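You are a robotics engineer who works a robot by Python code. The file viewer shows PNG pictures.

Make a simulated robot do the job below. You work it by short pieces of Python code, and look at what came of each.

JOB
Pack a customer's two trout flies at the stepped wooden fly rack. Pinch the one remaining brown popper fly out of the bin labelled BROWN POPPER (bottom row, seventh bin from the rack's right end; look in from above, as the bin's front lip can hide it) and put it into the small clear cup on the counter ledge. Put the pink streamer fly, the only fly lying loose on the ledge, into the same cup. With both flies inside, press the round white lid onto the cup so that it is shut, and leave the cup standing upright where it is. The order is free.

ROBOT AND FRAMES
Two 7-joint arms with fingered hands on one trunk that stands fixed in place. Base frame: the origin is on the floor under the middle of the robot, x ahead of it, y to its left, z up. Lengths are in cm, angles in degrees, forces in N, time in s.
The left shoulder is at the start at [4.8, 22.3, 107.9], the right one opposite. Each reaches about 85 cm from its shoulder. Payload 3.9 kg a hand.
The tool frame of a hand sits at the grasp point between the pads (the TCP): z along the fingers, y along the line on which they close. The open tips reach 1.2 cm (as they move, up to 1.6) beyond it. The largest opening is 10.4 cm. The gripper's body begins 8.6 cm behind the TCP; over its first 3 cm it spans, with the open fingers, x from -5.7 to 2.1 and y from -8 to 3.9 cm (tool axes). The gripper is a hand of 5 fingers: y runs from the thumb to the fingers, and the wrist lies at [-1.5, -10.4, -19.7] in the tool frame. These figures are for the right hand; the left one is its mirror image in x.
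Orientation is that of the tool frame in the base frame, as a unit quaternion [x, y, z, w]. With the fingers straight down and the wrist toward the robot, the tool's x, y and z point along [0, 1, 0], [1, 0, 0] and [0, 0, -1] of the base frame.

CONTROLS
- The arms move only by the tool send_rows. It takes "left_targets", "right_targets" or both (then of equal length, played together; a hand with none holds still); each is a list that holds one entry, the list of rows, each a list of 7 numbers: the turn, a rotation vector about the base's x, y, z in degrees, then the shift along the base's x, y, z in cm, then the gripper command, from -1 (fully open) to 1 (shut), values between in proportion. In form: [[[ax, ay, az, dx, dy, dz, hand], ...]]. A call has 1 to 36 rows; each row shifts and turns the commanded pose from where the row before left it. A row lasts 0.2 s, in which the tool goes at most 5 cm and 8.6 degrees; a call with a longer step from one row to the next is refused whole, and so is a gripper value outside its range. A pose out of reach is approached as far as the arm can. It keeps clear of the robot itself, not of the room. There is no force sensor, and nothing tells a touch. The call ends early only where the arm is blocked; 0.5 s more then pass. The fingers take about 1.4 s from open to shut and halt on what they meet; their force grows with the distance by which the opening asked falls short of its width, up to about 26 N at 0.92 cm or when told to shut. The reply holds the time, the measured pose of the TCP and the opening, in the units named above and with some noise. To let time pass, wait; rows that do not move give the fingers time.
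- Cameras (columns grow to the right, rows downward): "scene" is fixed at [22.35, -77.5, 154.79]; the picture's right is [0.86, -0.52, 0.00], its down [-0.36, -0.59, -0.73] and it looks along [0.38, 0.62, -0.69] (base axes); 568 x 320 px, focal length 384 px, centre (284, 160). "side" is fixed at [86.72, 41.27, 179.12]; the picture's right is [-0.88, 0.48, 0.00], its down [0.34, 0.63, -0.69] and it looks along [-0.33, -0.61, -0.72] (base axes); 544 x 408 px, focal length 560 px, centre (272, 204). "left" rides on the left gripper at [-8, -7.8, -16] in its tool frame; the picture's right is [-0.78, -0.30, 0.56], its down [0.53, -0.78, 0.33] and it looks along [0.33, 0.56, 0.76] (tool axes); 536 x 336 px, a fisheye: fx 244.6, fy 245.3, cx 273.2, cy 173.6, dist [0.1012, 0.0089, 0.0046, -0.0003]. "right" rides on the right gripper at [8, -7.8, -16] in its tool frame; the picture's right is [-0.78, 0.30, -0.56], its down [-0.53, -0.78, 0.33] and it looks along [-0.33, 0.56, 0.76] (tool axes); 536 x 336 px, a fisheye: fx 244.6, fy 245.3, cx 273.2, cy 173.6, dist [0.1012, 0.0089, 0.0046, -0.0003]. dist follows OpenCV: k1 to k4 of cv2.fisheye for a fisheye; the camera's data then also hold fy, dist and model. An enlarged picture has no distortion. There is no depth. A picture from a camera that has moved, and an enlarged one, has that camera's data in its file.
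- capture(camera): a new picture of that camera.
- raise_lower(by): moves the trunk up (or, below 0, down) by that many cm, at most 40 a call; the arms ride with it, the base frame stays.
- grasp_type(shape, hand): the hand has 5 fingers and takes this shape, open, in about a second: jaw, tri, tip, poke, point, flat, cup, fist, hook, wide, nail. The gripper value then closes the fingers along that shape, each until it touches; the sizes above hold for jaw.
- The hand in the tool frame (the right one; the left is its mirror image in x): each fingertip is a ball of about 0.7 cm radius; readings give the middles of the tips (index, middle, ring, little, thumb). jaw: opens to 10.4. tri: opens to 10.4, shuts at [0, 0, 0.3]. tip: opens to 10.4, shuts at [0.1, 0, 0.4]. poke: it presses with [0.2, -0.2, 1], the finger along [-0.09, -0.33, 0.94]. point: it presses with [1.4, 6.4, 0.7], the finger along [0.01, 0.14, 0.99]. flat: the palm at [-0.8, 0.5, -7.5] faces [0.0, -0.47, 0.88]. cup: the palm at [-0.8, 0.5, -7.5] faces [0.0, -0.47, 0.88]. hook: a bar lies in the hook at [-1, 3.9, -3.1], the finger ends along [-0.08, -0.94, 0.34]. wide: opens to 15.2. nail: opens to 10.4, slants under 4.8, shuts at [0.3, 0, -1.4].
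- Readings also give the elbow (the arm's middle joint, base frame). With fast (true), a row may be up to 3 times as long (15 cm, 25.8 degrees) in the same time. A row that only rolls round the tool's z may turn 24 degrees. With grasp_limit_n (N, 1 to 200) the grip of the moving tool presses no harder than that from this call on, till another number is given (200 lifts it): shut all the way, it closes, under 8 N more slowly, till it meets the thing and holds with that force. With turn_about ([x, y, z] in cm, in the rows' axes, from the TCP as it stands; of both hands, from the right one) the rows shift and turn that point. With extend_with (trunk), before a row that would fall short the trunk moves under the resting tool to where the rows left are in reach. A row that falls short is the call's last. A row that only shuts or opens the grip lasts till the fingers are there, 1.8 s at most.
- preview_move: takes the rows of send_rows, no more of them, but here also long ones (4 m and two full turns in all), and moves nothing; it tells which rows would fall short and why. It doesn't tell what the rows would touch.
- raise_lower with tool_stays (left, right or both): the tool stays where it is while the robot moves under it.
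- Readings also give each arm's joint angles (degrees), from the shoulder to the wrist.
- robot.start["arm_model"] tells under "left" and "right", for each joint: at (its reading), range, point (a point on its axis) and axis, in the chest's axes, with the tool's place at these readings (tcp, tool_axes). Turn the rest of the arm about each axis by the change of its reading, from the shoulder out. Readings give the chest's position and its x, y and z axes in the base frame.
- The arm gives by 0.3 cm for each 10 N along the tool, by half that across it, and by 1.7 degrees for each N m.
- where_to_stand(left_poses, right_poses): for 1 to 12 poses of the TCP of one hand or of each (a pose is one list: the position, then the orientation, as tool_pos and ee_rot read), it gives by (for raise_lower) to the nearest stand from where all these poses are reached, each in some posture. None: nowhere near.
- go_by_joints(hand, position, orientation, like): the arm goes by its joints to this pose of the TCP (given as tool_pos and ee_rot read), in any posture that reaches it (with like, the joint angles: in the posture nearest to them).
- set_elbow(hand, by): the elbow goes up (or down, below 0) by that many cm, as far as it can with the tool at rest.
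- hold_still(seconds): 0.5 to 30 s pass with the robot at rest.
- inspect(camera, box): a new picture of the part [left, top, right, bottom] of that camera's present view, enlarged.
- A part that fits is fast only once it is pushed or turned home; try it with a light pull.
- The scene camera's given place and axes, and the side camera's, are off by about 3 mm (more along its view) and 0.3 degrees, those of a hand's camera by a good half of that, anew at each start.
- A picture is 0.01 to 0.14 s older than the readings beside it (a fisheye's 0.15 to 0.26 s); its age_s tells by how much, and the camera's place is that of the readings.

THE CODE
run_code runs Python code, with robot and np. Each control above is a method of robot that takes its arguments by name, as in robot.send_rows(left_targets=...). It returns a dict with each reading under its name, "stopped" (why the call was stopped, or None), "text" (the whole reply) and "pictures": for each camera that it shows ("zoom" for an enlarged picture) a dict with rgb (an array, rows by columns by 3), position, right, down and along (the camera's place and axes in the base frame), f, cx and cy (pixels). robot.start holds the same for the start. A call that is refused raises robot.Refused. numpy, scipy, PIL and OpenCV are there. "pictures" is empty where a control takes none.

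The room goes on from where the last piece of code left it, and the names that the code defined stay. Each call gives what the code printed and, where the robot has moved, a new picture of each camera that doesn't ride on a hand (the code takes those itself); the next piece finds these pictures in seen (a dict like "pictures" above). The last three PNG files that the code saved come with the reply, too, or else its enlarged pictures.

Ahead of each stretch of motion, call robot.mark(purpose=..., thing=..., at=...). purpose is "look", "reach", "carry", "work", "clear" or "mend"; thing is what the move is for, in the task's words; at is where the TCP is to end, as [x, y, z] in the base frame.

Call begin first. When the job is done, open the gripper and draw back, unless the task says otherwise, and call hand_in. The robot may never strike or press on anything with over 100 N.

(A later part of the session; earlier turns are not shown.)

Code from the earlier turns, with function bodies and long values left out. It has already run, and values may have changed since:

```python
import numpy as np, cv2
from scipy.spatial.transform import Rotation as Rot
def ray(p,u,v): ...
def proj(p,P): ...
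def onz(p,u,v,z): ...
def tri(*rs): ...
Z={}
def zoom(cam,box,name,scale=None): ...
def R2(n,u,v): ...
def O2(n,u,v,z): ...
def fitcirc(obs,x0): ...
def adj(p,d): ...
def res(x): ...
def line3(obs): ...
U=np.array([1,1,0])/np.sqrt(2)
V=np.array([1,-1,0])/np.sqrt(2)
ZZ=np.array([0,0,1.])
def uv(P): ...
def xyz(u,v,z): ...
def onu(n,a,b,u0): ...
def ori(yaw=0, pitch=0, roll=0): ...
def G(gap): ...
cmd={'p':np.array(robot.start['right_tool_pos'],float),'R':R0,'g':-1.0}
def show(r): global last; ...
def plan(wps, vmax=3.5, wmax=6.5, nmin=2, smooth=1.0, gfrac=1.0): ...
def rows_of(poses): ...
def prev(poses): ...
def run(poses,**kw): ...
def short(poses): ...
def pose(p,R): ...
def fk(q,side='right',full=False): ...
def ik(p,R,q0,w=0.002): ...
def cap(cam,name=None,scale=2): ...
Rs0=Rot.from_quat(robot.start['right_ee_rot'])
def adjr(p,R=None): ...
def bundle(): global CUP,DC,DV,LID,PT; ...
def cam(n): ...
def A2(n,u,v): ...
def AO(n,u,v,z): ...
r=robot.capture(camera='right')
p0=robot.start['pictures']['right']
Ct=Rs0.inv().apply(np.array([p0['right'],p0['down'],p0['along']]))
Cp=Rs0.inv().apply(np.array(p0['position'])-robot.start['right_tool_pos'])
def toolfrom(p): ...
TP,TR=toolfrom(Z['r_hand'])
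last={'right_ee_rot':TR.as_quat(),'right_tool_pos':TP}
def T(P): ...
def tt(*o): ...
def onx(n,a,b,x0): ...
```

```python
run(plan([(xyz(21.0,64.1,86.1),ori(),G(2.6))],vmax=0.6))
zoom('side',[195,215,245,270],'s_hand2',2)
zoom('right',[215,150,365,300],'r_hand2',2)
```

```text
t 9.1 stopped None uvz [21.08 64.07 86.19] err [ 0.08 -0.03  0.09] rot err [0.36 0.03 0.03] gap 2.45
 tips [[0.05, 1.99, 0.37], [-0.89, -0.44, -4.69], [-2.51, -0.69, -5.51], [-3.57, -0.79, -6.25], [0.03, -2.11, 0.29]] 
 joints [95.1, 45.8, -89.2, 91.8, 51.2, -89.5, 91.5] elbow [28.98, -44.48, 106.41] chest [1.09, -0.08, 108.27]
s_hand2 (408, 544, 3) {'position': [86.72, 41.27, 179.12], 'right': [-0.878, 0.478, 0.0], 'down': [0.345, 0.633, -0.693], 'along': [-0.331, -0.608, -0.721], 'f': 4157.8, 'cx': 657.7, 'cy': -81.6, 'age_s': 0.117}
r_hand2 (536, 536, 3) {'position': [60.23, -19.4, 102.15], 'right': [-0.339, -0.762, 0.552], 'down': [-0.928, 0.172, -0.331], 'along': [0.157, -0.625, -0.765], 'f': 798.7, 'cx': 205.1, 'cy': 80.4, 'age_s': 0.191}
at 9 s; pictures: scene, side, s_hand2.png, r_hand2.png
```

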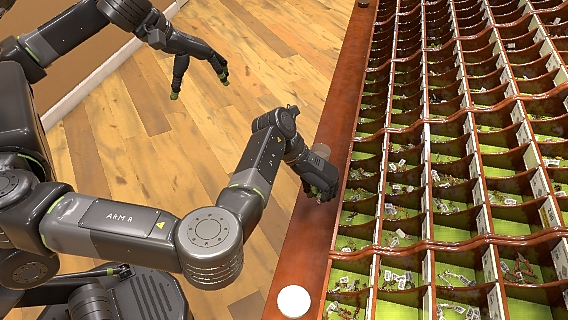

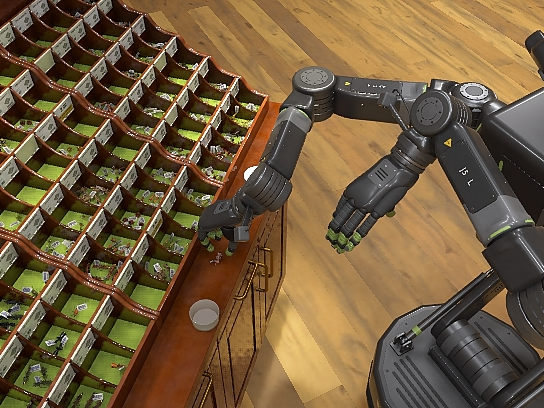

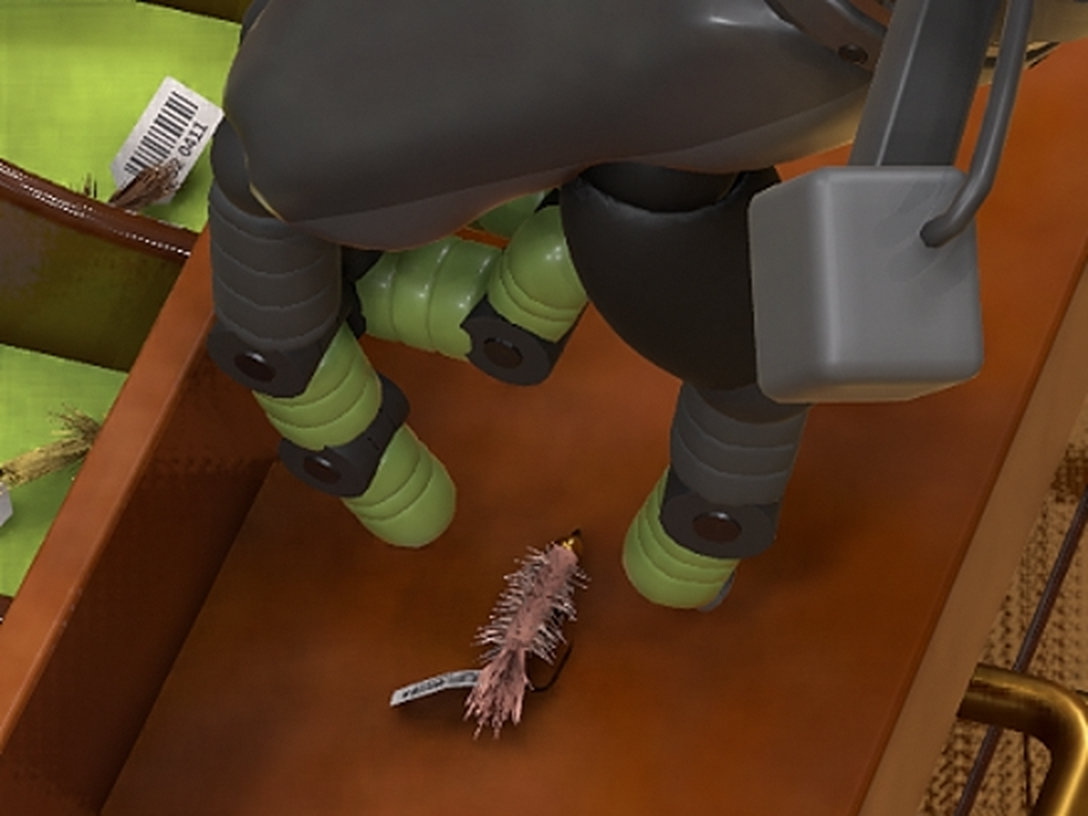

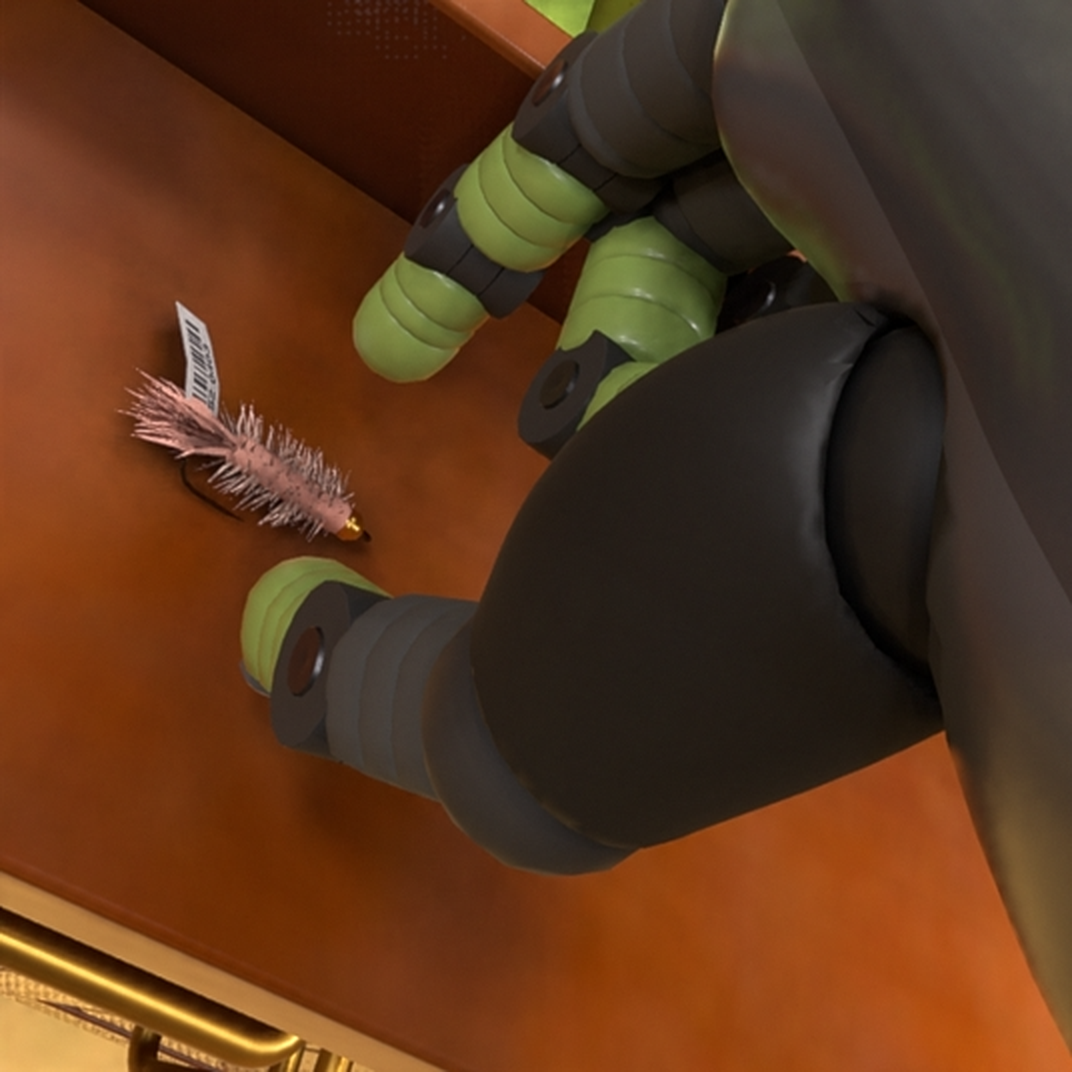

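```python
TP=np.array(last['right_tool_pos']); TR=Rot.from_quat(last['right_ee_rot'])
for nm,P in [('itip',last['right_fingertips'][0]),('ttip',last['right_fingertips'][4])]:
    W=TP+TR.apply(P); print(nm,2*proj(cam('s_hand2'),W),2*proj(cam('r_hand2'),W))
print('bead',2*proj(cam('r_hand2'),PT['bead']),'obs 351,527', T(PT['bead']))
for nm,s,rr,x0 in [('idx tip',(412,503),(405,330),0.05),('th tip',(668,563),(300,615),0.03),('idx DIP cap',(320,467),(435,210),1.05),('idx PIP cap',(254,366),(548,80),1.45),('th IP cap',(716,526),(306,662),0.85),('mid DIP cap',(502,353),(560,385),-0.05)]:
    print(nm,onx('s_hand2',*s,x0),onx('r_hand2',*rr,x0),tt(('s_hand2',)+s,('r_hand2',)+rr))
for nm,a,b in [('th prox outer top',808,405),('th prox inner top',682,385),('th IP outer',777,530),('nail',730,590)]:
    print(nm,onx('s_hand2',a,b,0.05))
for nm,a,b in [('th prox outer',438,800),('th prox inner',475,602),('th mcp outer',540,874),('th IP outer',300,752),('th meta outer',940,730)]:
    print(nm,onx('r_hand2',a,b,0.05))
```

```text
itip [406.01 495.75] [401.36 323.4 ]
ttip [674.81 553.43] [299.22 622.64]
bead [346.81 522.95] obs 351,527 [-0.98 -0.02  2.04]
idx tip [0.05 1.9  0.5 ] [0.05 1.84 0.2 ] (array([-0.07,  1.99,  0.57]), [0.07, 0.07])
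th tip [ 0.03 -2.    0.54] [ 0.03 -2.01  0.34] (array([-0.21, -1.87,  0.85]), [0.03, 0.03])
idx DIP cap [ 1.05  2.78 -1.17] [ 1.05  2.42 -1.53] (array([ 0.69,  2.97, -0.72]), [0.02, 0.02])
idx PIP cap [ 1.45  3.37 -3.64] [ 1.45  2.98 -3.95] (array([ 1.14,  3.54, -3.29]), [0.04, 0.04])
th IP cap [ 0.85 -3.14 -1.64] [ 0.85 -3.17 -1.85] (array([ 0.57, -3.  , -1.29]), [0.02, 0.02])
mid DIP cap [-0.05  0.27 -3.25] [-0.05  0.09 -3.49] (array([-0.37,  0.42, -2.91]), [0.05, 0.05])
th prox outer top [ 0.05 -4.33 -3.76]
th prox inner top [ 0.05 -2.47 -3.57]
th IP outer [ 0.05 -3.73 -0.82]
nail [ 0.05 -2.93  0.81]
th prox outer [ 0.05 -4.26 -3.58]
th prox inner [ 0.05 -2.34 -3.25]
th mcp outer [ 0.05 -4.88 -5.28]
th IP outer [ 0.05 -3.68 -0.8 ]
th meta outer [ 0.05 -3.98 -8.99]
at 9 s; pictures: none, as the robot has not moved
```

```python
run(plan([(xyz(21.15,64.1,84.6),ori(),G(2.6))],vmax=0.7))
r=run([(cmd['p'],cmd['R'],1.0)],grasp_limit_n=5)
zoom('side',[195,225,245,275],'s_hand2',2)
zoom('right',[235,180,315,260],'r_hand2',2)
```

```text
t 10.2 stopped None uvz [21.16 64.23 84.75] err [0.01 0.13 0.15] rot err [ 0.19 -0.17  0.03] gap 2.45
 tips [[0.05, 1.99, 0.37], [-0.89, -0.44, -4.69], [-2.51, -0.69, -5.51], [-3.57, -0.79, -6.25], [0.03, -2.11, 0.29]] 
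 joints [93.5, 45.5, -89.5, 91.3, 49.9, -88.3, 92.2] elbow [29.23, -44.14, 106.12] chest [1.05, -0.06, 108.27]
t 11.8 stopped None uvz [21.16 64.25 84.79] err [0.01 0.15 0.19] rot err [ 0.19 -0.17  0.03] gap 0.51
 tips [[0.13, 1.08, 0.46], [-0.88, -0.26, -5.16], [-2.54, -0.66, -5.91], [-3.68, -0.61, -6.75], [-0.02, -1.27, 0.31]] 
 joints [93.5, 45.5, -89.5, 91.3, 49.9, -88.3, 92.2] elbow [29.23, -44.14, 106.12] chest [1.05, -0.05, 108.27]
s_hand2 (408, 544, 3) {'position': [86.72, 41.27, 179.12], 'right': [-0.878, 0.478, 0.0], 'down': [0.345, 0.633, -0.693], 'along': [-0.331, -0.608, -0.721], 'f': 4573.6, 'cx': 696.3, 'cy': -171.4, 'age_s': 0.111}
r_hand2 (536, 536, 3) {'position': [60.3, -19.25, 100.8], 'right': [-0.343, -0.76, 0.553], 'down': [-0.926, 0.172, -0.337], 'along': [0.16, -0.627, -0.762], 'f': 1581.6, 'cx': 255.7, 'cy': -41.8, 'age_s': 0.185}
at 12 s; pictures: scene, side, s_hand2.png, r_hand2.png
```

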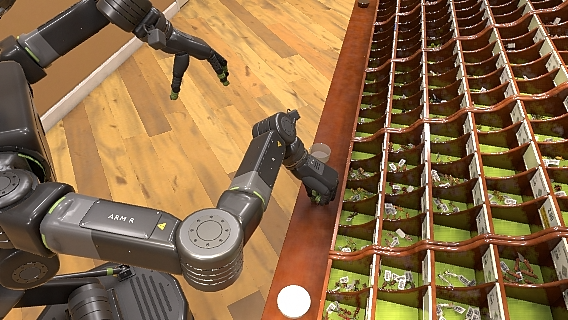

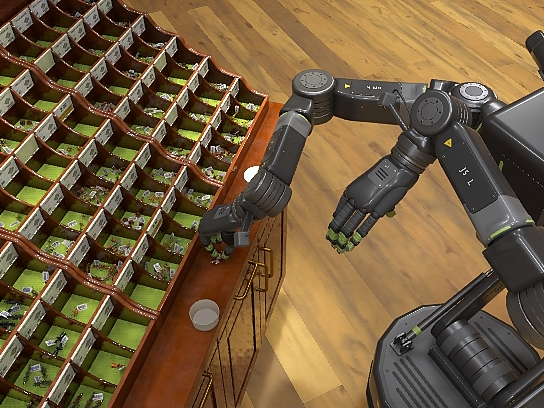

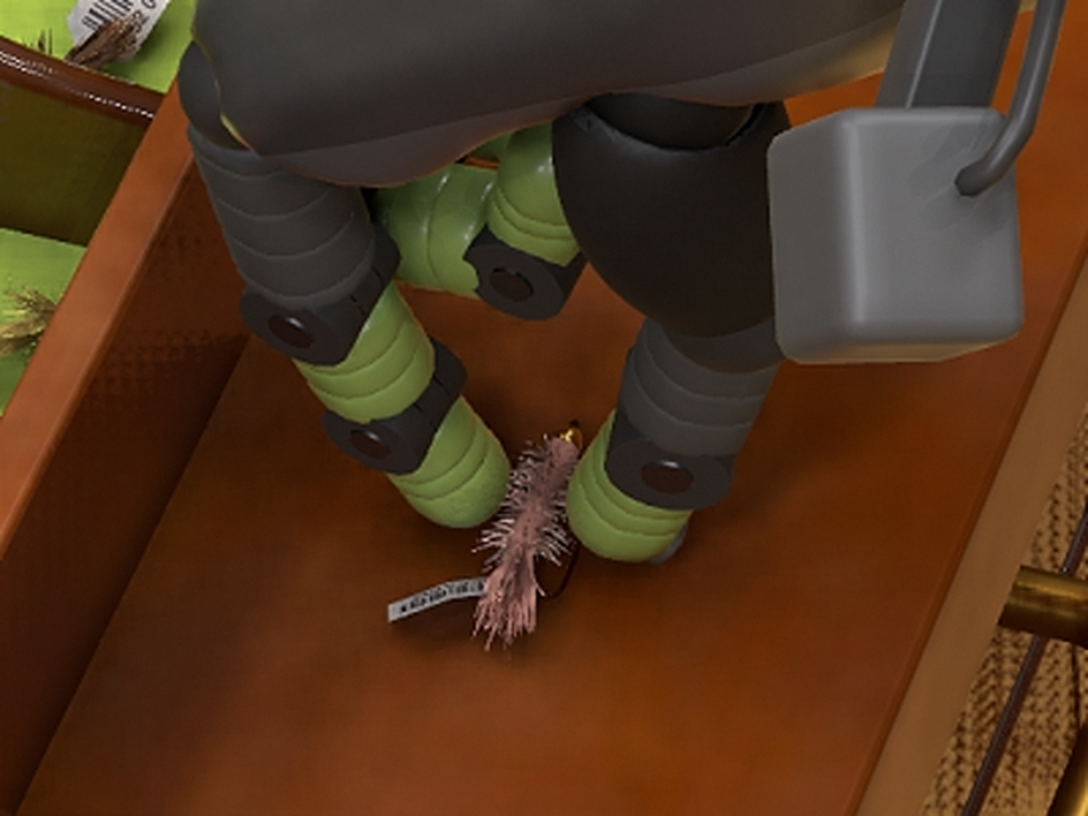

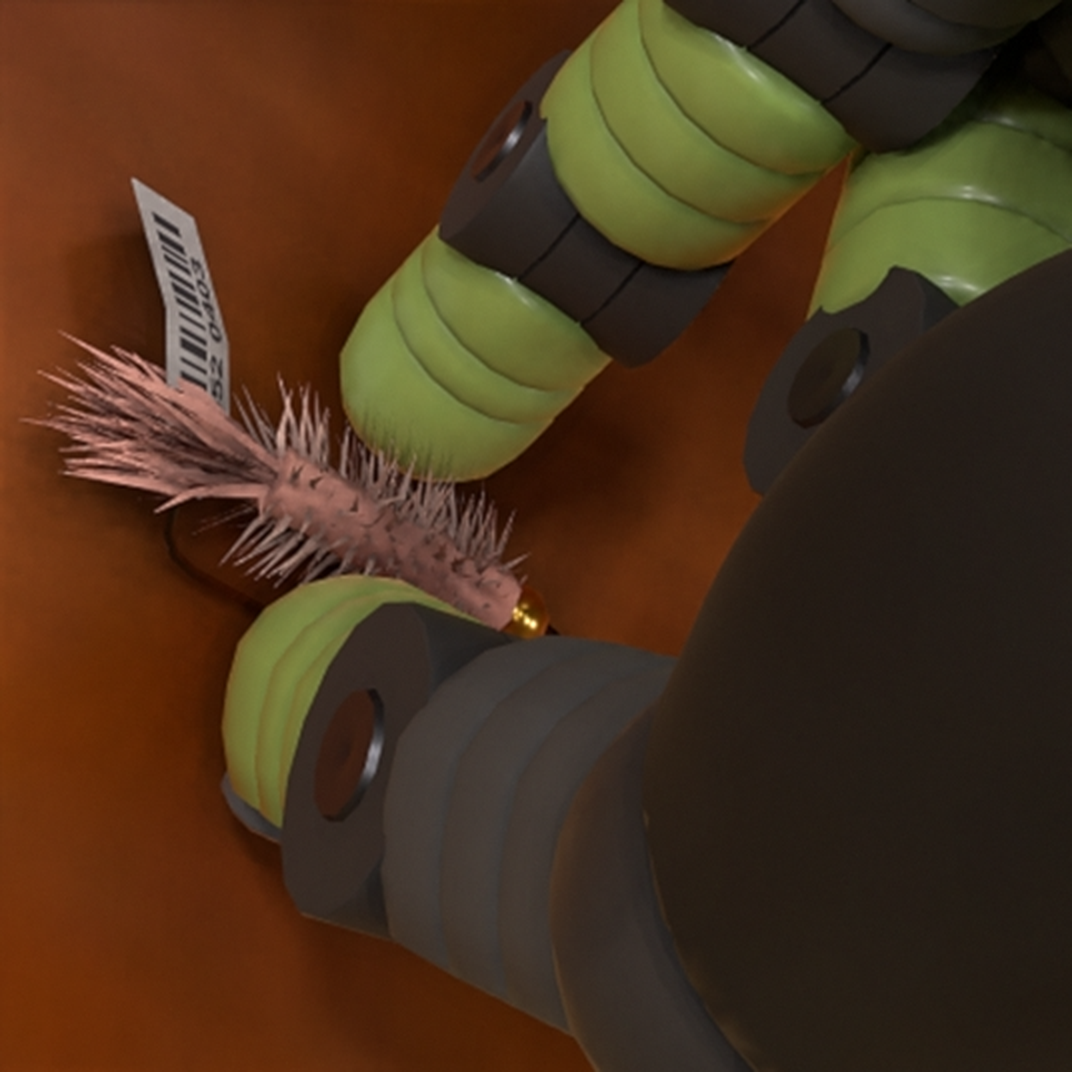

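```python
robot.mark(purpose='carry',thing='pink streamer fly',at=[float(a) for a in xyz(36.3,61.3,85.4)])
run(plan([(xyz(21.15,64.1,88.6),ori(),1.0)],vmax=0.85))
zoom('side',[195,215,245,270],'s_hand2',2)
zoom('right',[235,180,315,260],'r_hand2',2)
zoom('left',[390,50,460,115],'l_hand2',2)
```

```text
t 13.5 stopped None uvz [21.08 64.06 88.57] err [-0.07 -0.04 -0.03] rot err [0.32 0.13 0.03] gap 0.5
 tips [[0.13, 1.08, 0.46], [-0.82, -0.28, -5.57], [-2.48, -0.49, -6.4], [-3.73, -0.55, -6.89], [-0.02, -1.27, 0.31]] 
 joints [97.2, 45.6, -88.2, 91.5, 52.8, -91.5, 89.9] elbow [29.15, -44.23, 107.9] chest [1.16, -0.14, 108.33]
s_hand2 (408, 544, 3) {'position': [86.72, 41.27, 179.12], 'right': [-0.878, 0.478, 0.0], 'down': [0.345, 0.633, -0.693], 'along': [-0.331, -0.608, -0.721], 'f': 4157.8, 'cx': 657.7, 'cy': -81.6, 'age_s': 0.068}
r_hand2 (536, 536, 3) {'position': [60.27, -19.25, 104.55], 'right': [-0.339, -0.76, 0.554], 'down': [-0.927, 0.17, -0.333], 'along': [0.159, -0.627, -0.763], 'f': 1581.6, 'cx': 255.7, 'cy': -41.8, 'age_s': 0.208}
l_hand2 (536, 536, 3) {'position': [35.58, -14.57, 124.19], 'right': [-0.297, -0.774, -0.558], 'down': [-0.778, 0.536, -0.329], 'along': [0.554, 0.336, -0.762], 'f': 1231.8, 'cx': -629.9, 'cy': 809.7, 'age_s': 0.19}
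at 14 s; pictures: scene, side, s_hand2.png, r_hand2.png, l_hand2.png
```

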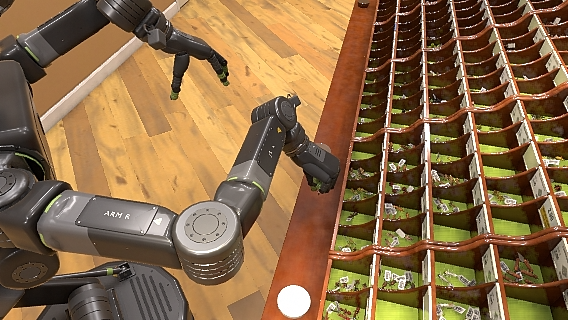

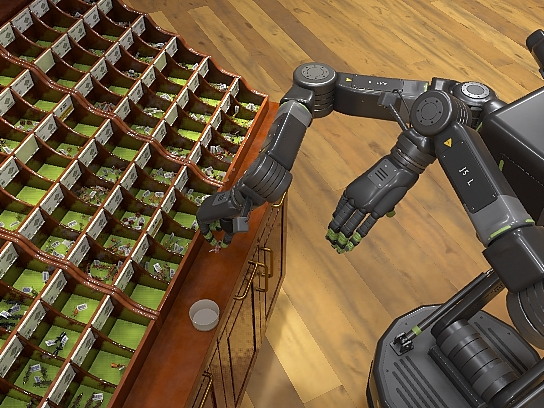

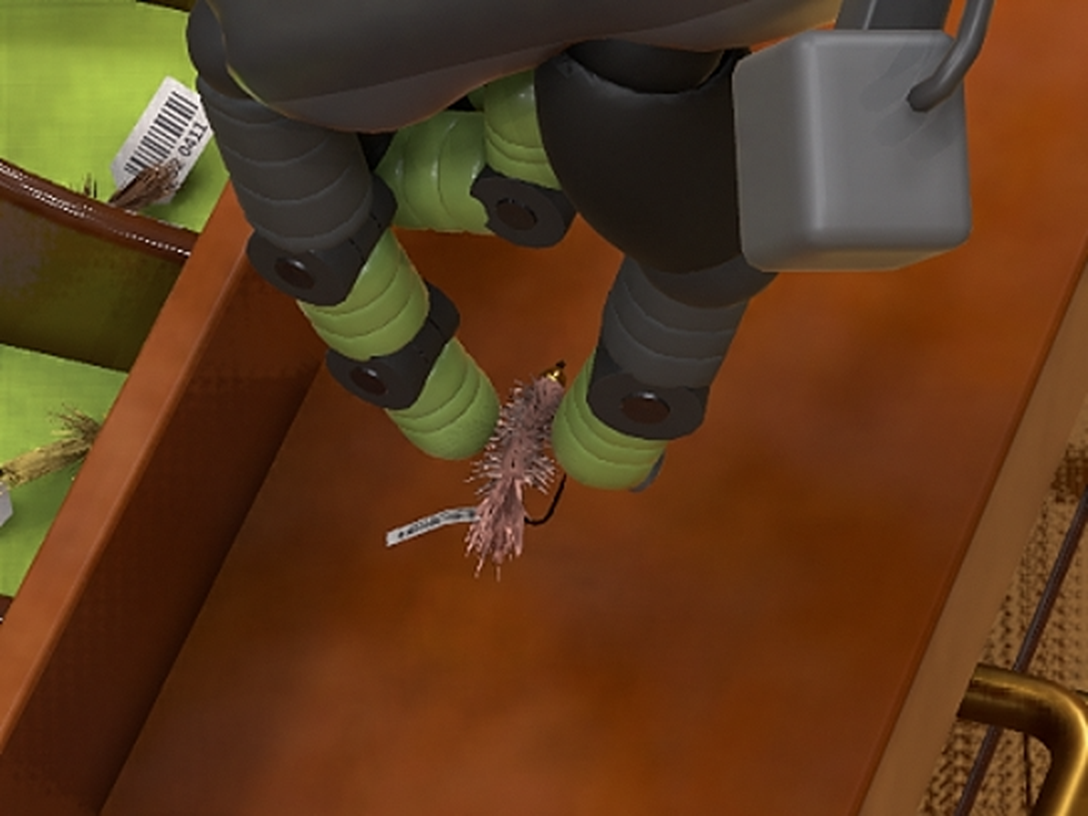

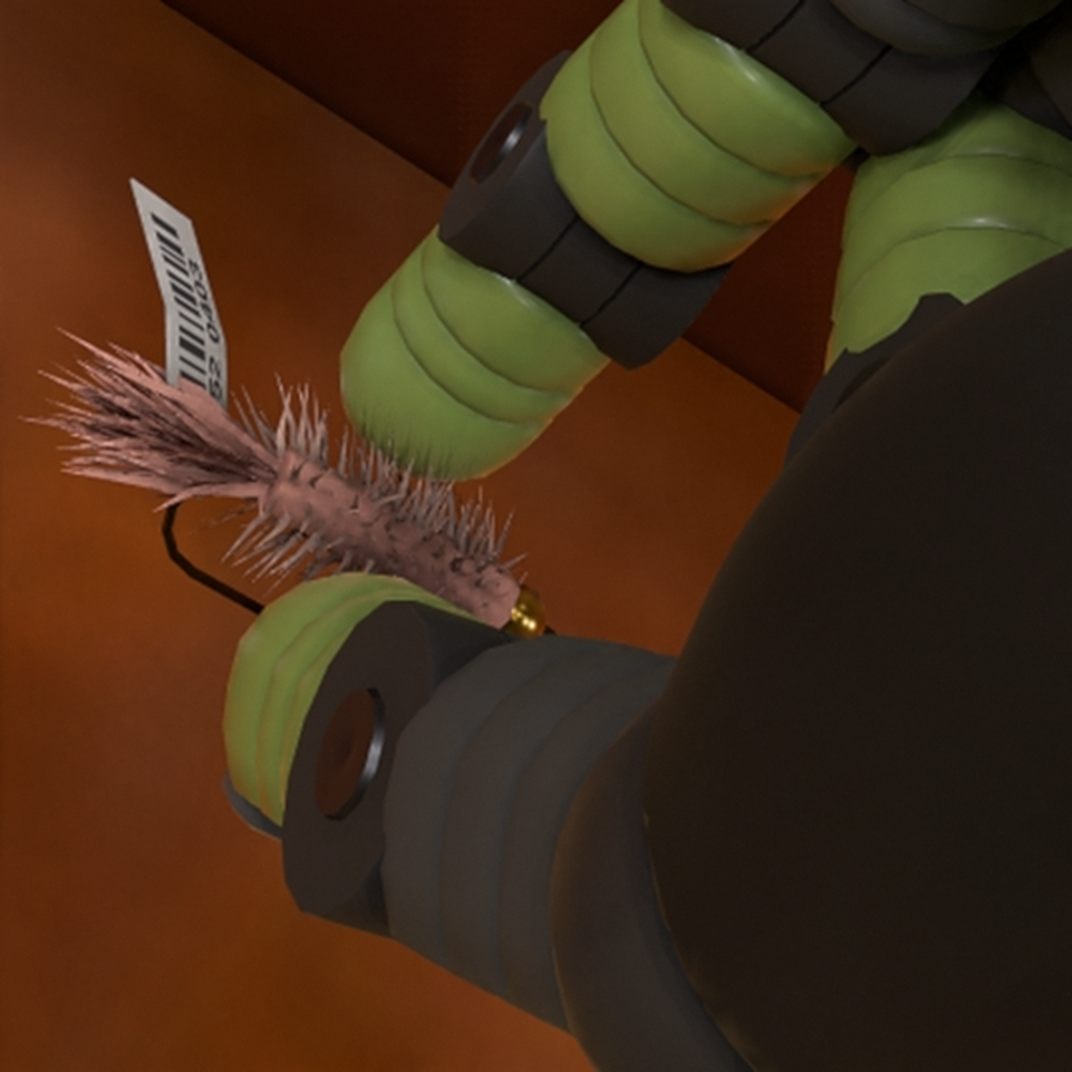

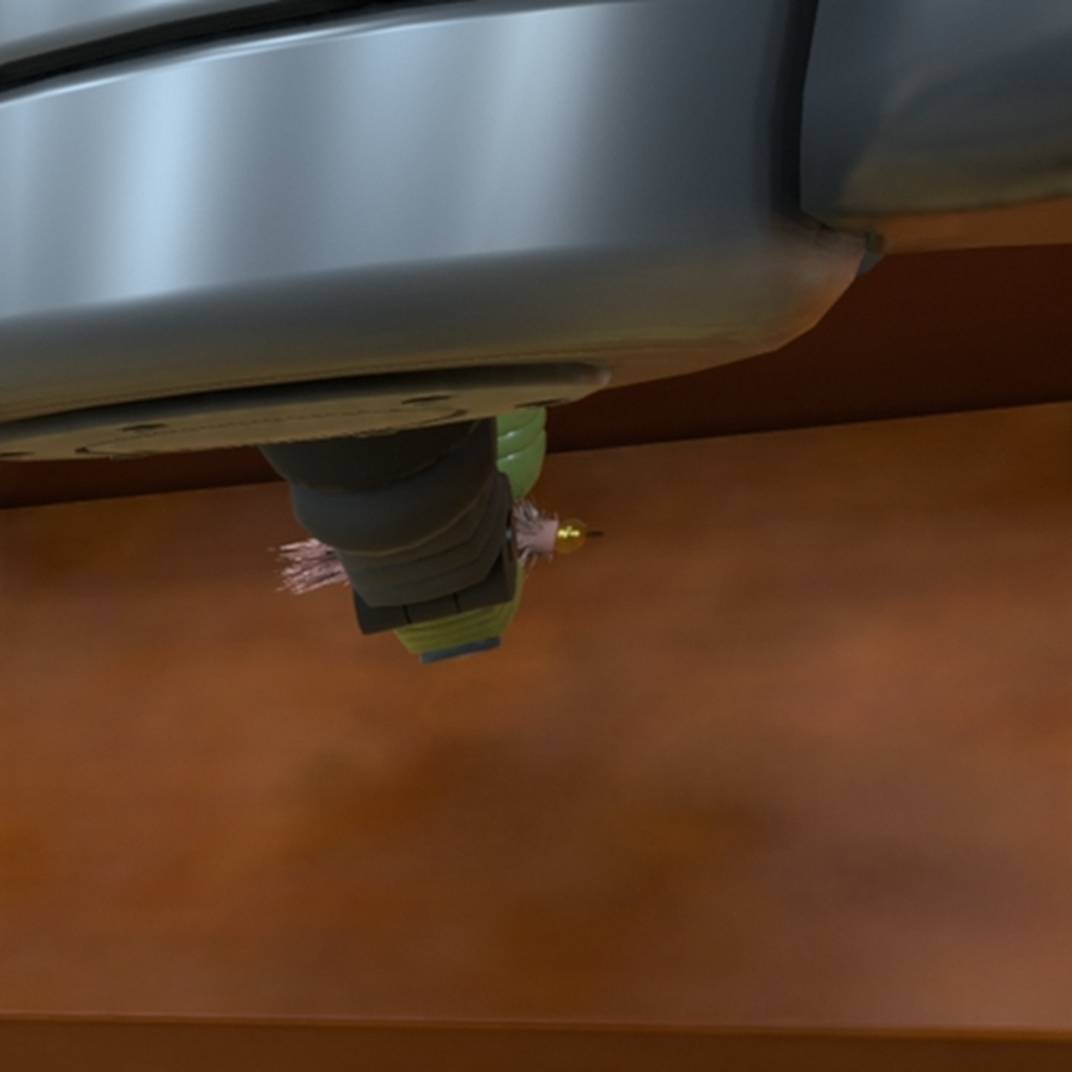

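```python
ps=plan([(xyz(24,63.6,89.0),ori(),1.0),(xyz(36.3,61.5,89.0),ori(),1.0),(xyz(36.3,61.5,87.7),ori(),1.0)],vmax=2.2,smooth=0.6)
s=short(ps); print(s)
if s.startswith('every'):
    run(ps)
    zoom('side',[175,275,235,335],'s_hand2',2)
    zoom('right',[205,160,335,290],'r_hand2',2)
    zoom('scene',[290,125,350,170],'c_hand2',2)
```

```text
every row is in reach
t 16.0 stopped None uvz [36.32 61.54 87.67] err [ 0.02  0.04 -0.03] rot err [ 0.26 -0.02  0.03] gap 0.31
 tips [[0.21, 0.48, 0.41], [-0.82, -0.28, -5.57], [-2.48, -0.49, -6.4], [-3.73, -0.55, -6.89], [0.05, -0.72, 0.2]] 
 joints [96.1, 17.4, -87.8, 59.3, 51.0, -88.6, 87.1] elbow [36.45, -30.16, 107.28] chest [1.12, -0.03, 108.44]
s_hand2 (408, 544, 3) {'position': [86.72, 41.27, 179.12], 'right': [-0.878, 0.478, 0.0], 'down': [0.345, 0.633, -0.693], 'along': [-0.331, -0.608, -0.721], 'f': 3811.3, 'cx': 727.6, 'cy': -482.8, 'age_s': 0.069}
r_hand2 (536, 536, 3) {'position': [69.22, -6.72, 103.71], 'right': [-0.339, -0.761, 0.554], 'down': [-0.928, 0.172, -0.332], 'along': [0.157, -0.626, -0.764], 'f': 939.4, 'cx': 281.3, 'cy': 54.7, 'age_s': 0.209}
c_hand2 (320, 568, 3) {'position': [22.35, -77.5, 154.79], 'right': [0.856, -0.517, 0.0], 'down': [-0.356, -0.589, -0.725], 'along': [0.375, 0.621, -0.688], 'f': 2730.6, 'cx': 28.0, 'cy': 248.9, 'age_s': 0.094}
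at 16 s; pictures: scene, side, s_hand2.png, r_hand2.png, c_hand2.png
```

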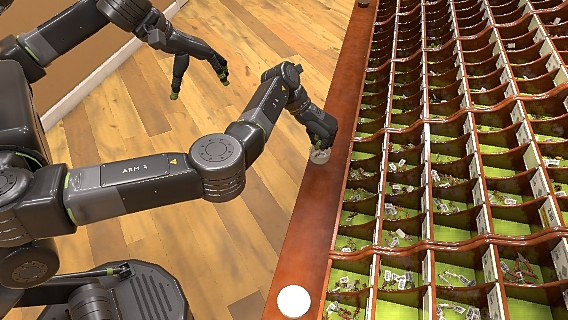

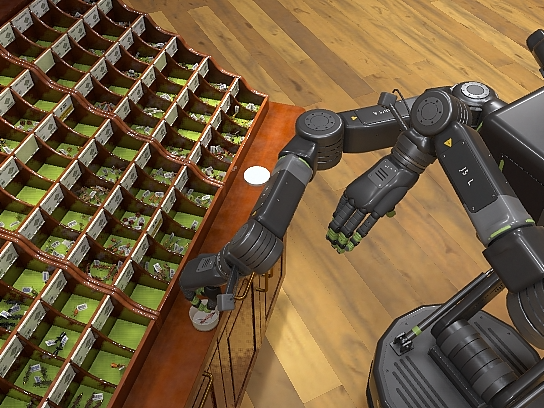

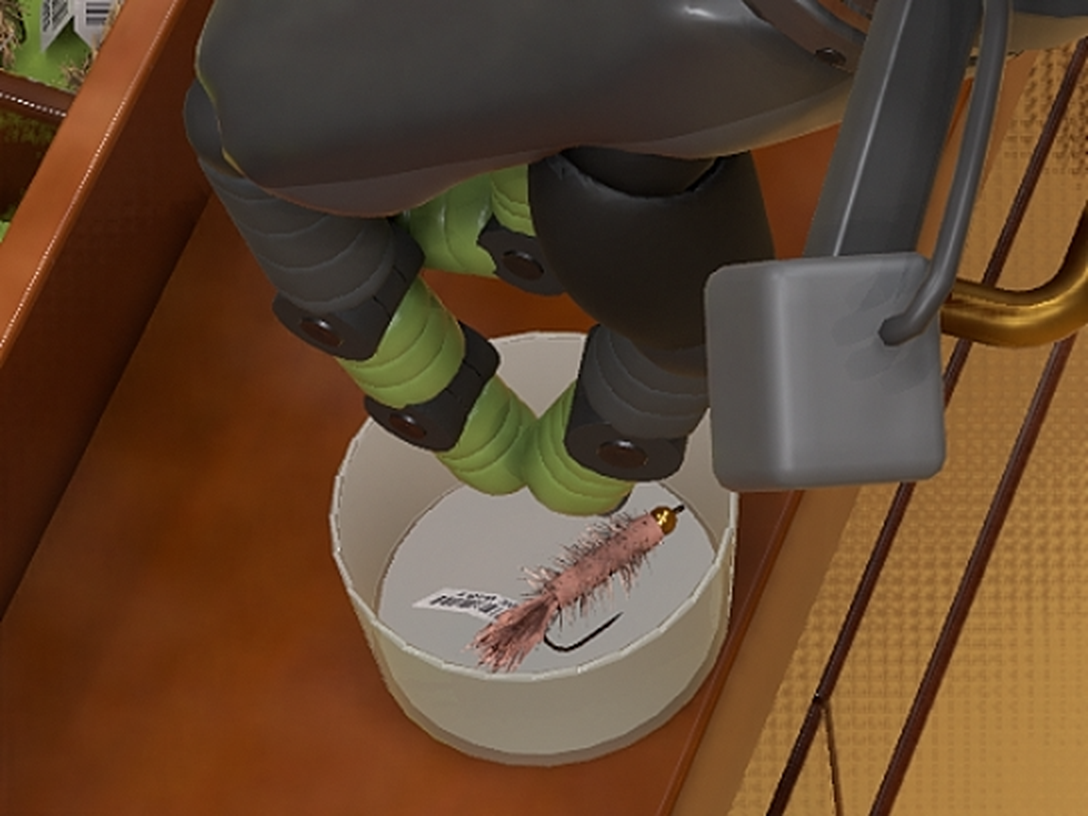

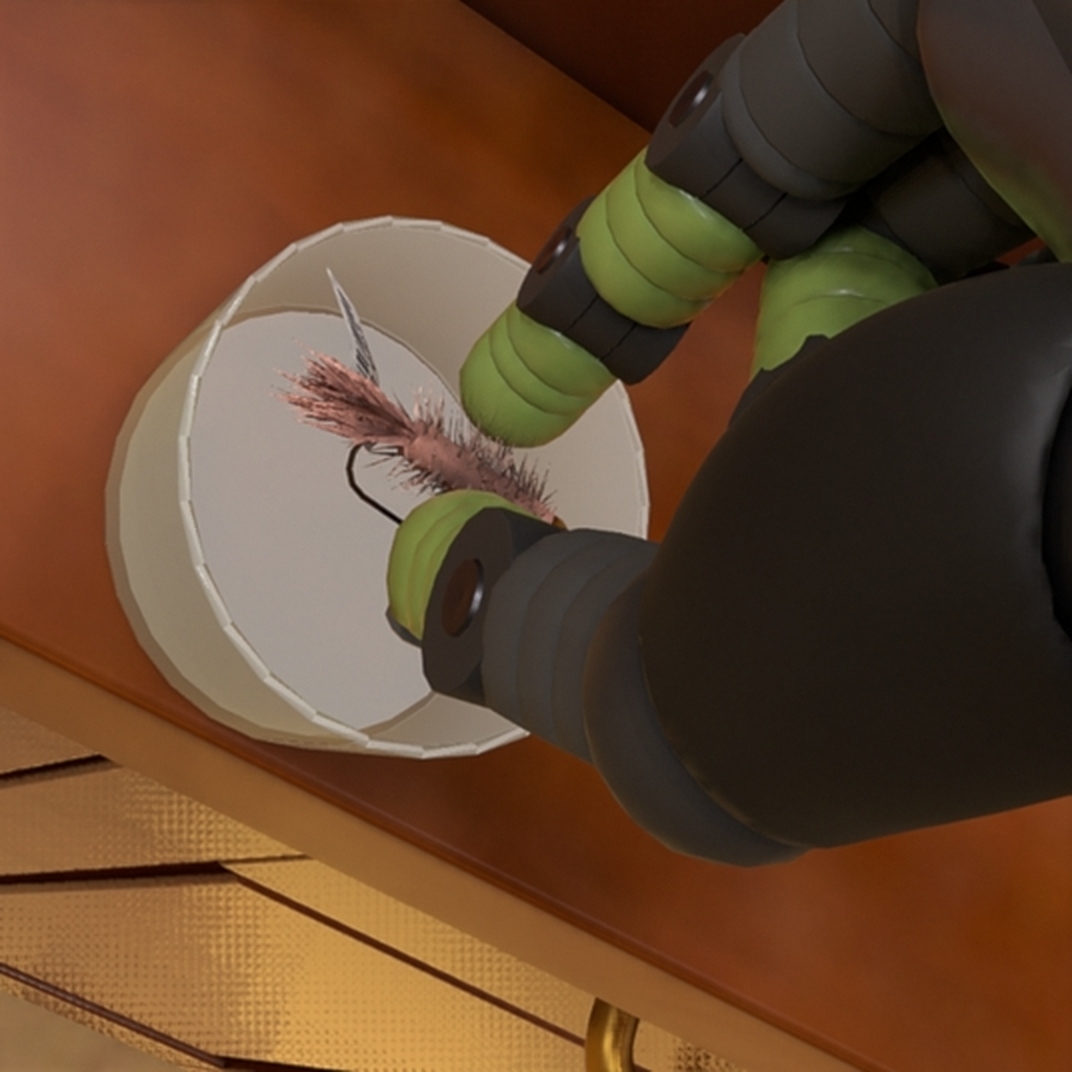

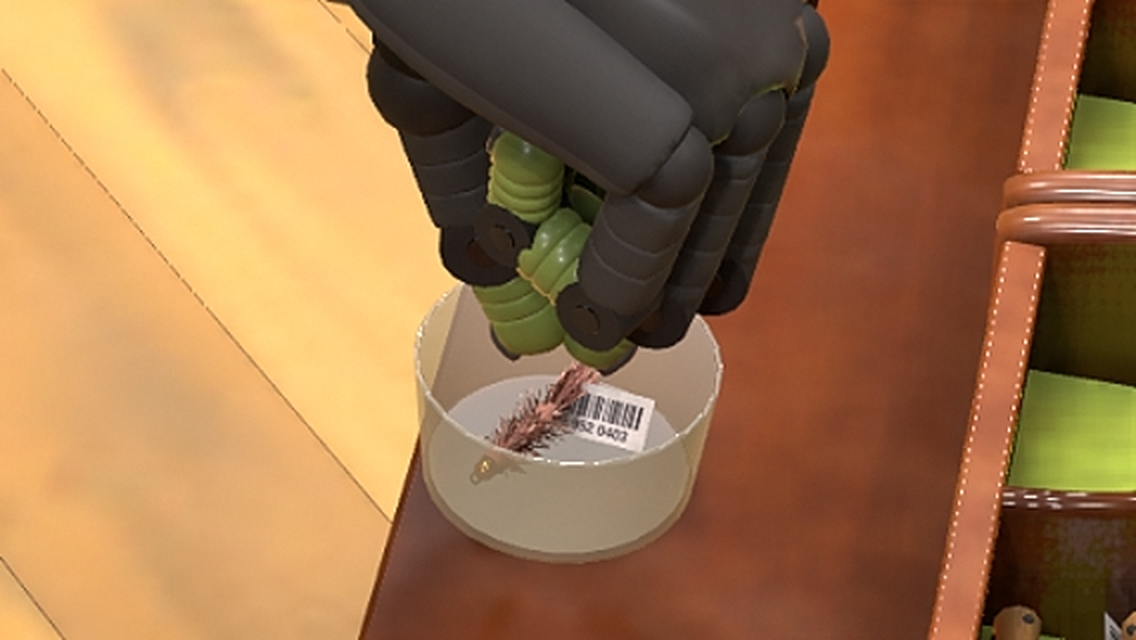

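```python
TP=np.array(last['right_tool_pos']); TR=Rot.from_quat(last['right_ee_rot'])
print('shut')
for nm,n,a,b,x0 in [('th IP +cap','s_hand2',622,452,0.8),('th IP -cap','c_hand2',482,250,-0.7),('idx DIP cap','s_hand2',407,428,0.95),('idx PIP cap','s_hand2',318,330,1.35),('mid DIP','s_hand2',521,264,-0.2),
  ('th tip','s_hand2',572,467,0.05),('idx tip','s_hand2',497,447,0.2),('th tip','c_hand2',533,322,0.05),
  ('little PIP','c_hand2',582,320,-4.9),('little DIP','c_hand2',500,238,-4.6),('ring PIP','c_hand2',650,322,-3.5),('mid PIP','c_hand2',715,285,-1.85),('little MCP','c_hand2',675,175,-4.7),('ring MCP','c_hand2',757,120,-2.9),('mid MCP','c_hand2',803,50,-1.0)]:
    print(nm,onx(n,a,b,x0))
def fake(f,cx,cy):
    q=dict(Z['r_hand2']); q.update(f=f,cx=cx,cy=cy); q.pop('fy',None); return q
Z['r_g09']=fake(1581.6,255.7,-41.8); Z['r_g26']=fake(798.7,205.1,80.4)
print('gap .9')
for nm,a,b,x0 in [('th IP cap',348,755,0.8),('idx DIP cap',502,140,0.95),('idx tip',440,385,0.13),('th tip',330,680,0),('nail',250,810,0.3),('IP corner out',300,912,0.8),('IP corner in',425,605,0.8)]:
    print(nm,onx('r_g09',a,b,x0))
print('gap 2.6')
for nm,a,b,x0 in [('th IP cap',306,662,0.8),('idx DIP cap',435,210,0.95),('idx PIP cap',548,80,1.35),('IP corner out',283,745,0.8)]:
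    print(nm,onx('r_g26',a,b,x0))
# rack near the bin
def onv(n,a,b,v0):
    o,d=A2(n,a,b); return uv(o+d*(v0-o@V)/(d@V))
print('lip inner',[uv(AO(n,a,b,88.02)) for n,a,b in [('c_pop',400,157),('c_pop',340,500),('r_pop3',305,495),('r_pop3',725,772),('s_pop',830,240),('s_pop',620,650),('l_pop2',170,670),('l_pop2',1070,533)]])
print('floor edges',[uv(AO(n,a,b,85.07)) for n,a,b in [('c_pop',382,288),('c_pop',600,331),('c_pop',846,378),('c_pop',346,470),('r_pop2',362,359),('r_pop2',668,351),('r_pop2',790,668),('l_pop2',372,276),('l_pop2',278,655),('s_pop',745,408)]])
print('label bottom',uv(tri(A2('r_pop',890,452),A2('l_lab',407,485),A2('c_pop',882,207))[0]))
print('popper: tail',uv(tri(A2('c_pop2',432,402),A2('s_pop',588,575),A2('r_pop3',548,598))[0]),'hackle root',uv(tri(A2('c_pop2',570,347),A2('r_pop3',474,478),A2('r_pop2',427,455))[0]),'front',uv(tri(A2('c_pop2',722,252),A2('r_pop2',449,362),A2('l_pop2',342,568))[0]),'eyeR',uv(tri(A2('c_pop2',711,272),A2('r_pop2',471,384),A2('l_pop2',397,531))[0]),'eyeL',uv(tri(A2('r_pop2',413,378),A2('l_pop2',339,613))[0]))
print('hook',uv(AO('c_pop2',560,446,85.15)),uv(AO('c_pop2',615,415,85.15)))
```

```text
shut
th IP +cap [ 0.8  -1.82 -1.37]
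th IP -cap [-0.7  -1.7  -1.98]
idx DIP cap [ 0.95  1.37 -0.82]
idx PIP cap [ 1.35  2.24 -3.42]
mid DIP [-0.2  -0.17 -3.83]
th tip [ 0.05 -0.62  0.62]
idx tip [0.2  0.43 0.35]
th tip [ 0.05 -0.76  0.23]
little PIP [-4.9   0.71 -4.46]
little DIP [-4.6  -0.86 -5.75]
ring PIP [-3.5   1.74 -3.42]
mid PIP [-1.85  2.66 -3.07]
little MCP [-4.7   2.02 -7.86]
ring MCP [-2.9   3.14 -7.83]
mid MCP [-1.    3.63 -7.96]
gap .9
th IP cap [ 0.8 -2.3 -1.6]
idx DIP cap [ 0.95  1.71 -1.12]
idx tip [0.13 0.8  0.25]
th tip [ 0.   -1.11  0.58]
nail [ 0.3  -2.12  0.37]
IP corner out [ 0.8  -3.17 -1.67]
IP corner in [ 0.8  -1.48 -1.87]
gap 2.6
th IP cap [ 0.8  -3.15 -1.72]
idx DIP cap [ 0.95  2.6  -1.29]
idx PIP cap [ 1.35  3.19 -3.74]
IP corner out [ 0.8  -4.01 -1.84]
lip inner [array([19.21, 69.81, 88.02]), array([12.27, 69.84, 88.02]), array([19.59, 69.87, 88.02]), array([15.66, 69.83, 88.02]), array([12.13, 69.86, 88.02]), array([19.07, 69.86, 88.02]), array([19.45, 69.89, 88.02]), array([13.31, 69.84, 88.02])]
floor edges [array([18.93, 69.87, 85.07]), array([18.91, 73.41, 85.07]), array([18.91, 77.35, 85.07]), array([15.14, 69.82, 85.07]), array([18.97, 72.33, 85.07]), array([18.94, 77.37, 85.07]), array([14.22, 77.39, 85.07]), array([18.94, 77.43, 85.07]), array([18.92, 72.67, 85.07]), array([12.59, 71.07, 85.07])]
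label bottom [18.81 77.2  89.3 ]
popper: tail [16.45 71.5  85.98] hackle root [17.3  72.3  85.71] front [18.58 73.25 85.54] eyeR [18.13 73.21 85.87] eyeL [18.46 72.68 85.48]
hook [16.9  72.38 85.15] [17.27 72.72 85.15]
at 16 s; pictures: none, as the robot has not moved
```

```python
def handpts(g):
    k=g/2.6
    ch=[[((0,-(0.78+g/2),0.3),0.72),((0.05,-(1.85+g/2),-1.65),0.86),((0.05,-(2.6+0.38*g),-4.5),1.05),((0.1,-2.8,-7),1.6)],
        [((0.1,0.68+g/2,0.4),0.7),((0.3,1.4+g/2,-1.1),0.75),((0.65,2.25+0.42*g,-3.55),0.82),((1.2,3.3,-7.8),0.95)],
        [((-0.9,0.0+0.4*k,-3.6+0.5*k),0.78),((-1.1,2.7+0.4*k,-3.1),0.82),((-0.9,3.5,-7.9),0.95)],
        [((-2.6,-0.4+0.3*k,-4.4+0.5*k),0.78),((-2.75,1.8+0.5*k,-3.4),0.82),((-2.9,3.1,-7.8),0.95)],
        [((-3.9,-0.8,-5.6+0.4*k),0.78),((-4.2,0.8+0.4*k,-4.5),0.82),((-4.6,2,-7.9),0.95)]]
    P=[];Rr=[];N=[]
    for nm,c in zip(['thumb','index','mid','ring','little'],ch):
        for i in range(len(c)-1):
            for t in np.linspace(0,1,7):
                P.append(np.array(c[i][0])*(1-t)+np.array(c[i+1][0])*t); Rr.append(c[i][1]*(1-t)+c[i+1][1]*t); N.append(f'{nm}{i}.{t:.1f}')
    return np.array(P),np.array(Rr),N
dv=np.array([69.85,71.47,72.99,74.45,75.79,77.13,77.5]); dz=np.array([88.15,88.35,88.8,89.65,90.95,92.6,93.1])
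def box(P,lo,hi):
    d=np.maximum(np.array(lo)-P,P-np.array(hi)); return np.linalg.norm(np.maximum(d,0),axis=1)+np.minimum(d.max(1),0)
def divider(P,u0,u1):
    top=np.interp(P[:,1],dv,dz); sl=np.interp(P[:,1],(dv[1:]+dv[:-1])/2,np.diff(dz)/np.diff(dv))
    a=np.maximum(u0-P[:,0],P[:,0]-u1); b=(P[:,2]-top)/np.sqrt(1+sl**2)
    return np.hypot(np.maximum(a,0),np.maximum(b,0))+np.minimum(np.maximum(a,b),0)
def env(P):
    return {'lip':box(P,[-50,69.05,80],[90,69.85,88.03]),'back':box(P,[-50,77.4,80],[90,78.3,93.1]),'label':box(P,[-50,77.15,89.3],[90,78,93.15]),'left':divider(P,18.93,19.4),'right':divider(P,12.12,12.59)}
Muv=np.array([U,V,ZZ])
def clear(p,R,g,detail=False):
    P,Rr,N=handpts(g); W=p+(Muv@R.apply(P).T).T; E=env(W)
    if detail: return {k:(round(float((d-Rr).min()),2),N[int(np.argmin(d-Rr))]) for k,d in E.items()}
    return min((d-Rr).min() for d in E.values())
def tips(p,R,g):
    return p+(Muv@R.apply([[0,-(0.78+g/2),0.3],[0.1,0.68+g/2,0.4]]).T).T
FA=np.array([18.58,73.25,85.54]); FD=np.array([17.3,72.3,85.71])-FA; FD/=np.linalg.norm(FD)
def flyd(q,L=2.3):
    s=np.clip((q-FA)[:2]@FD[:2],0.35,L); return np.linalg.norm((q-FA-s*FD)[:2])
def cross_s(t):
    A=np.array([FD[:2],-(t[1]-t[0])[:2]]).T; s,l=np.linalg.solve(A,(t[0]-FA)[:2]); return s,l
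from scipy.optimize import minimize
def solve(yaw,sg,pitch=None):
    best=None
    def unpack(x):
        R=ori(yaw,x[2] if pitch is None else pitch,x[3]); g=x[4]; p=np.array([x[0],x[1],0.])
        p[2]=85.07+0.7-tips(p,R,g)[:,2].min(); return p,R,g
    def cost(x):
        p,R,g=unpack(x); t=tips(p,R,g); s,l=cross_s(t)
        c=min(clear(p,R,g),clear(p,R,0.9)); f=min(flyd(t[0]),flyd(t[1]))-0.7-0.48
        return -min(c,f+0.0)+2*(s-sg)**2+1.5*abs(t[0,2]-t[1,2])+0.0002*x[3]**2
    for r0 in (-12,12):
        r=minimize(cost,[17.6,72.8,0,r0,2.0],method='Nelder-Mead',options=dict(maxfev=900,xatol=.01,fatol=.002,initial_simplex=np.array([17.6,72.8,0,r0,2.0])+np.vstack([np.zeros(5),np.diag([.3,.3,4,6,.4])])))
        if best is None or r.fun<best.fun: best=r
    p,R,g=unpack(best.x); t=tips(p,R,g)
    print(f'yaw {yaw} s {sg}: p',p,'pitch %.1f roll %.1f gap %.2f'%tuple(best.x[2:]),'fly',round(flyd(t[0])-1.18,2),round(flyd(t[1])-1.18,2),'s %.2f l %.2f'%cross_s(t),'dz',round(t[0,2]-t[1,2],2),'\n    ',clear(p,R,g,True))
for yaw in (-40,-30,-20,-10,0):
    for sg in (1.0,1.5): solve(yaw,sg)
```

```text
yaw -40 s 1.0: p [17.26 72.86 86.08] pitch -1.3 roll 21.7 gap 1.10 fly -0.34 0.54 s 1.11 l 0.33 dz 0.0 
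     {'lip': (-0.34, 'thumb1.0.3'), 'back': (2.18, 'index1.1.0'), 'label': (1.93, 'index1.1.0'), 'left': (-0.34, 'thumb0.1.0'), 'right': (-0.34, 'ring1.0.2')}
yaw -40 s 1.5: p [16.88 72.74 86.1 ] pitch -1.6 roll 11.5 gap 1.42 fly -0.31 0.83 s 1.55 l 0.30 dz 0.0 
     {'lip': (-0.31, 'thumb1.0.2'), 'back': (1.65, 'index2.0.8'), 'label': (1.4, 'index2.0.8'), 'left': (-0.31, 'thumb1.0.2'), 'right': (-0.24, 'ring0.1.0')}
yaw -30 s 1.0: p [17.28 73.17 86.1 ] pitch -1.3 roll 14.9 gap 1.70 fly -0.27 1.04 s 1.06 l 0.29 dz -0.0 
     {'lip': (-0.27, 'thumb1.0.2'), 'back': (1.03, 'index2.0.7'), 'label': (0.78, 'index2.0.8'), 'left': (-0.27, 'thumb0.1.0'), 'right': (-0.27, 'ring1.0.2')}
yaw -30 s 1.5: p [16.88 73.14 86.12] pitch -1.5 roll 4.2 gap 2.13 fly -0.28 1.48 s 1.50 l 0.25 dz 0.0 
     {'lip': (-0.28, 'thumb1.0.2'), 'back': (0.39, 'index2.0.8'), 'label': (0.13, 'index2.0.8'), 'left': (-0.28, 'thumb1.0.2'), 'right': (-0.14, 'ring0.1.0')}
yaw -20 s 1.0: p [17.4  73.51 86.11] pitch -1.3 roll 8.1 gap 2.30 fly -0.24 1.46 s 0.99 l 0.26 dz 0.0 
     {'lip': (-0.24, 'thumb1.0.2'), 'back': (0.01, 'index2.0.7'), 'label': (-0.24, 'index2.0.7'), 'left': (-0.21, 'thumb0.1.0'), 'right': (0.06, 'ring1.0.2')}
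yaw -20 s 1.5: p [17.14 73.1  86.12] pitch -1.9 roll -4.6 gap 1.84 fly -0.31 1.09 s 1.47 l 0.28 dz 0.0 
     {'lip': (-0.31, 'thumb1.0.2'), 'back': (-0.04, 'index2.0.8'), 'label': (-0.29, 'index2.0.8'), 'left': (-0.31, 'thumb1.0.2'), 'right': (0.74, 'ring0.1.0')}
yaw -10 s 1.0: p [17.66 73.37 86.12] pitch -1.6 roll 2.4 gap 1.92 fly -0.27 0.96 s 0.95 l 0.30 dz 0.0 
     {'lip': (-0.27, 'thumb1.0.2'), 'back': (-0.02, 'index2.0.8'), 'label': (-0.27, 'index2.0.8'), 'left': (-0.09, 'thumb1.0.2'), 'right': (0.48, 'little0.1.0')}
yaw -10 s 1.5: p [17.29 73.27 86.12] pitch -1.8 roll -6.9 gap 2.03 fly -0.38 1.11 s 1.44 l 0.26 dz 0.0 
     {'lip': (-0.38, 'thumb1.0.2'), 'back': (-0.13, 'index2.0.8'), 'label': (-0.38, 'index2.0.8'), 'left': (-0.38, 'index2.0.7'), 'right': (1.16, 'little0.1.0')}
yaw 0 s 1.0: p [17.77 73.35 86.12] pitch -1.6 roll 3.0 gap 1.93 fly -0.34 0.83 s 0.95 l 0.32 dz -0.0 
     {'lip': (-0.34, 'thumb1.0.2'), 'back': (-0.08, 'mid1.0.8'), 'label': (-0.34, 'mid1.0.8'), 'left': (-0.32, 'index2.0.5'), 'right': (0.19, 'little0.1.0')}
yaw 0 s 1.5: p [17.39 73.3  86.12] pitch -1.5 roll 2.9 gap 2.10 fly -0.46 0.97 s 1.43 l 0.26 dz -0.0 
     {'lip': (-0.46, 'thumb1.0.2'), 'back': (-0.05, 'mid1.0.8'), 'label': (-0.3, 'mid1.0.8'), 'left': (0.03, 'index2.0.5'), 'right': (-0.03, 'little0.1.0')}
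at 16 s; pictures: none, as the robot has not moved
```

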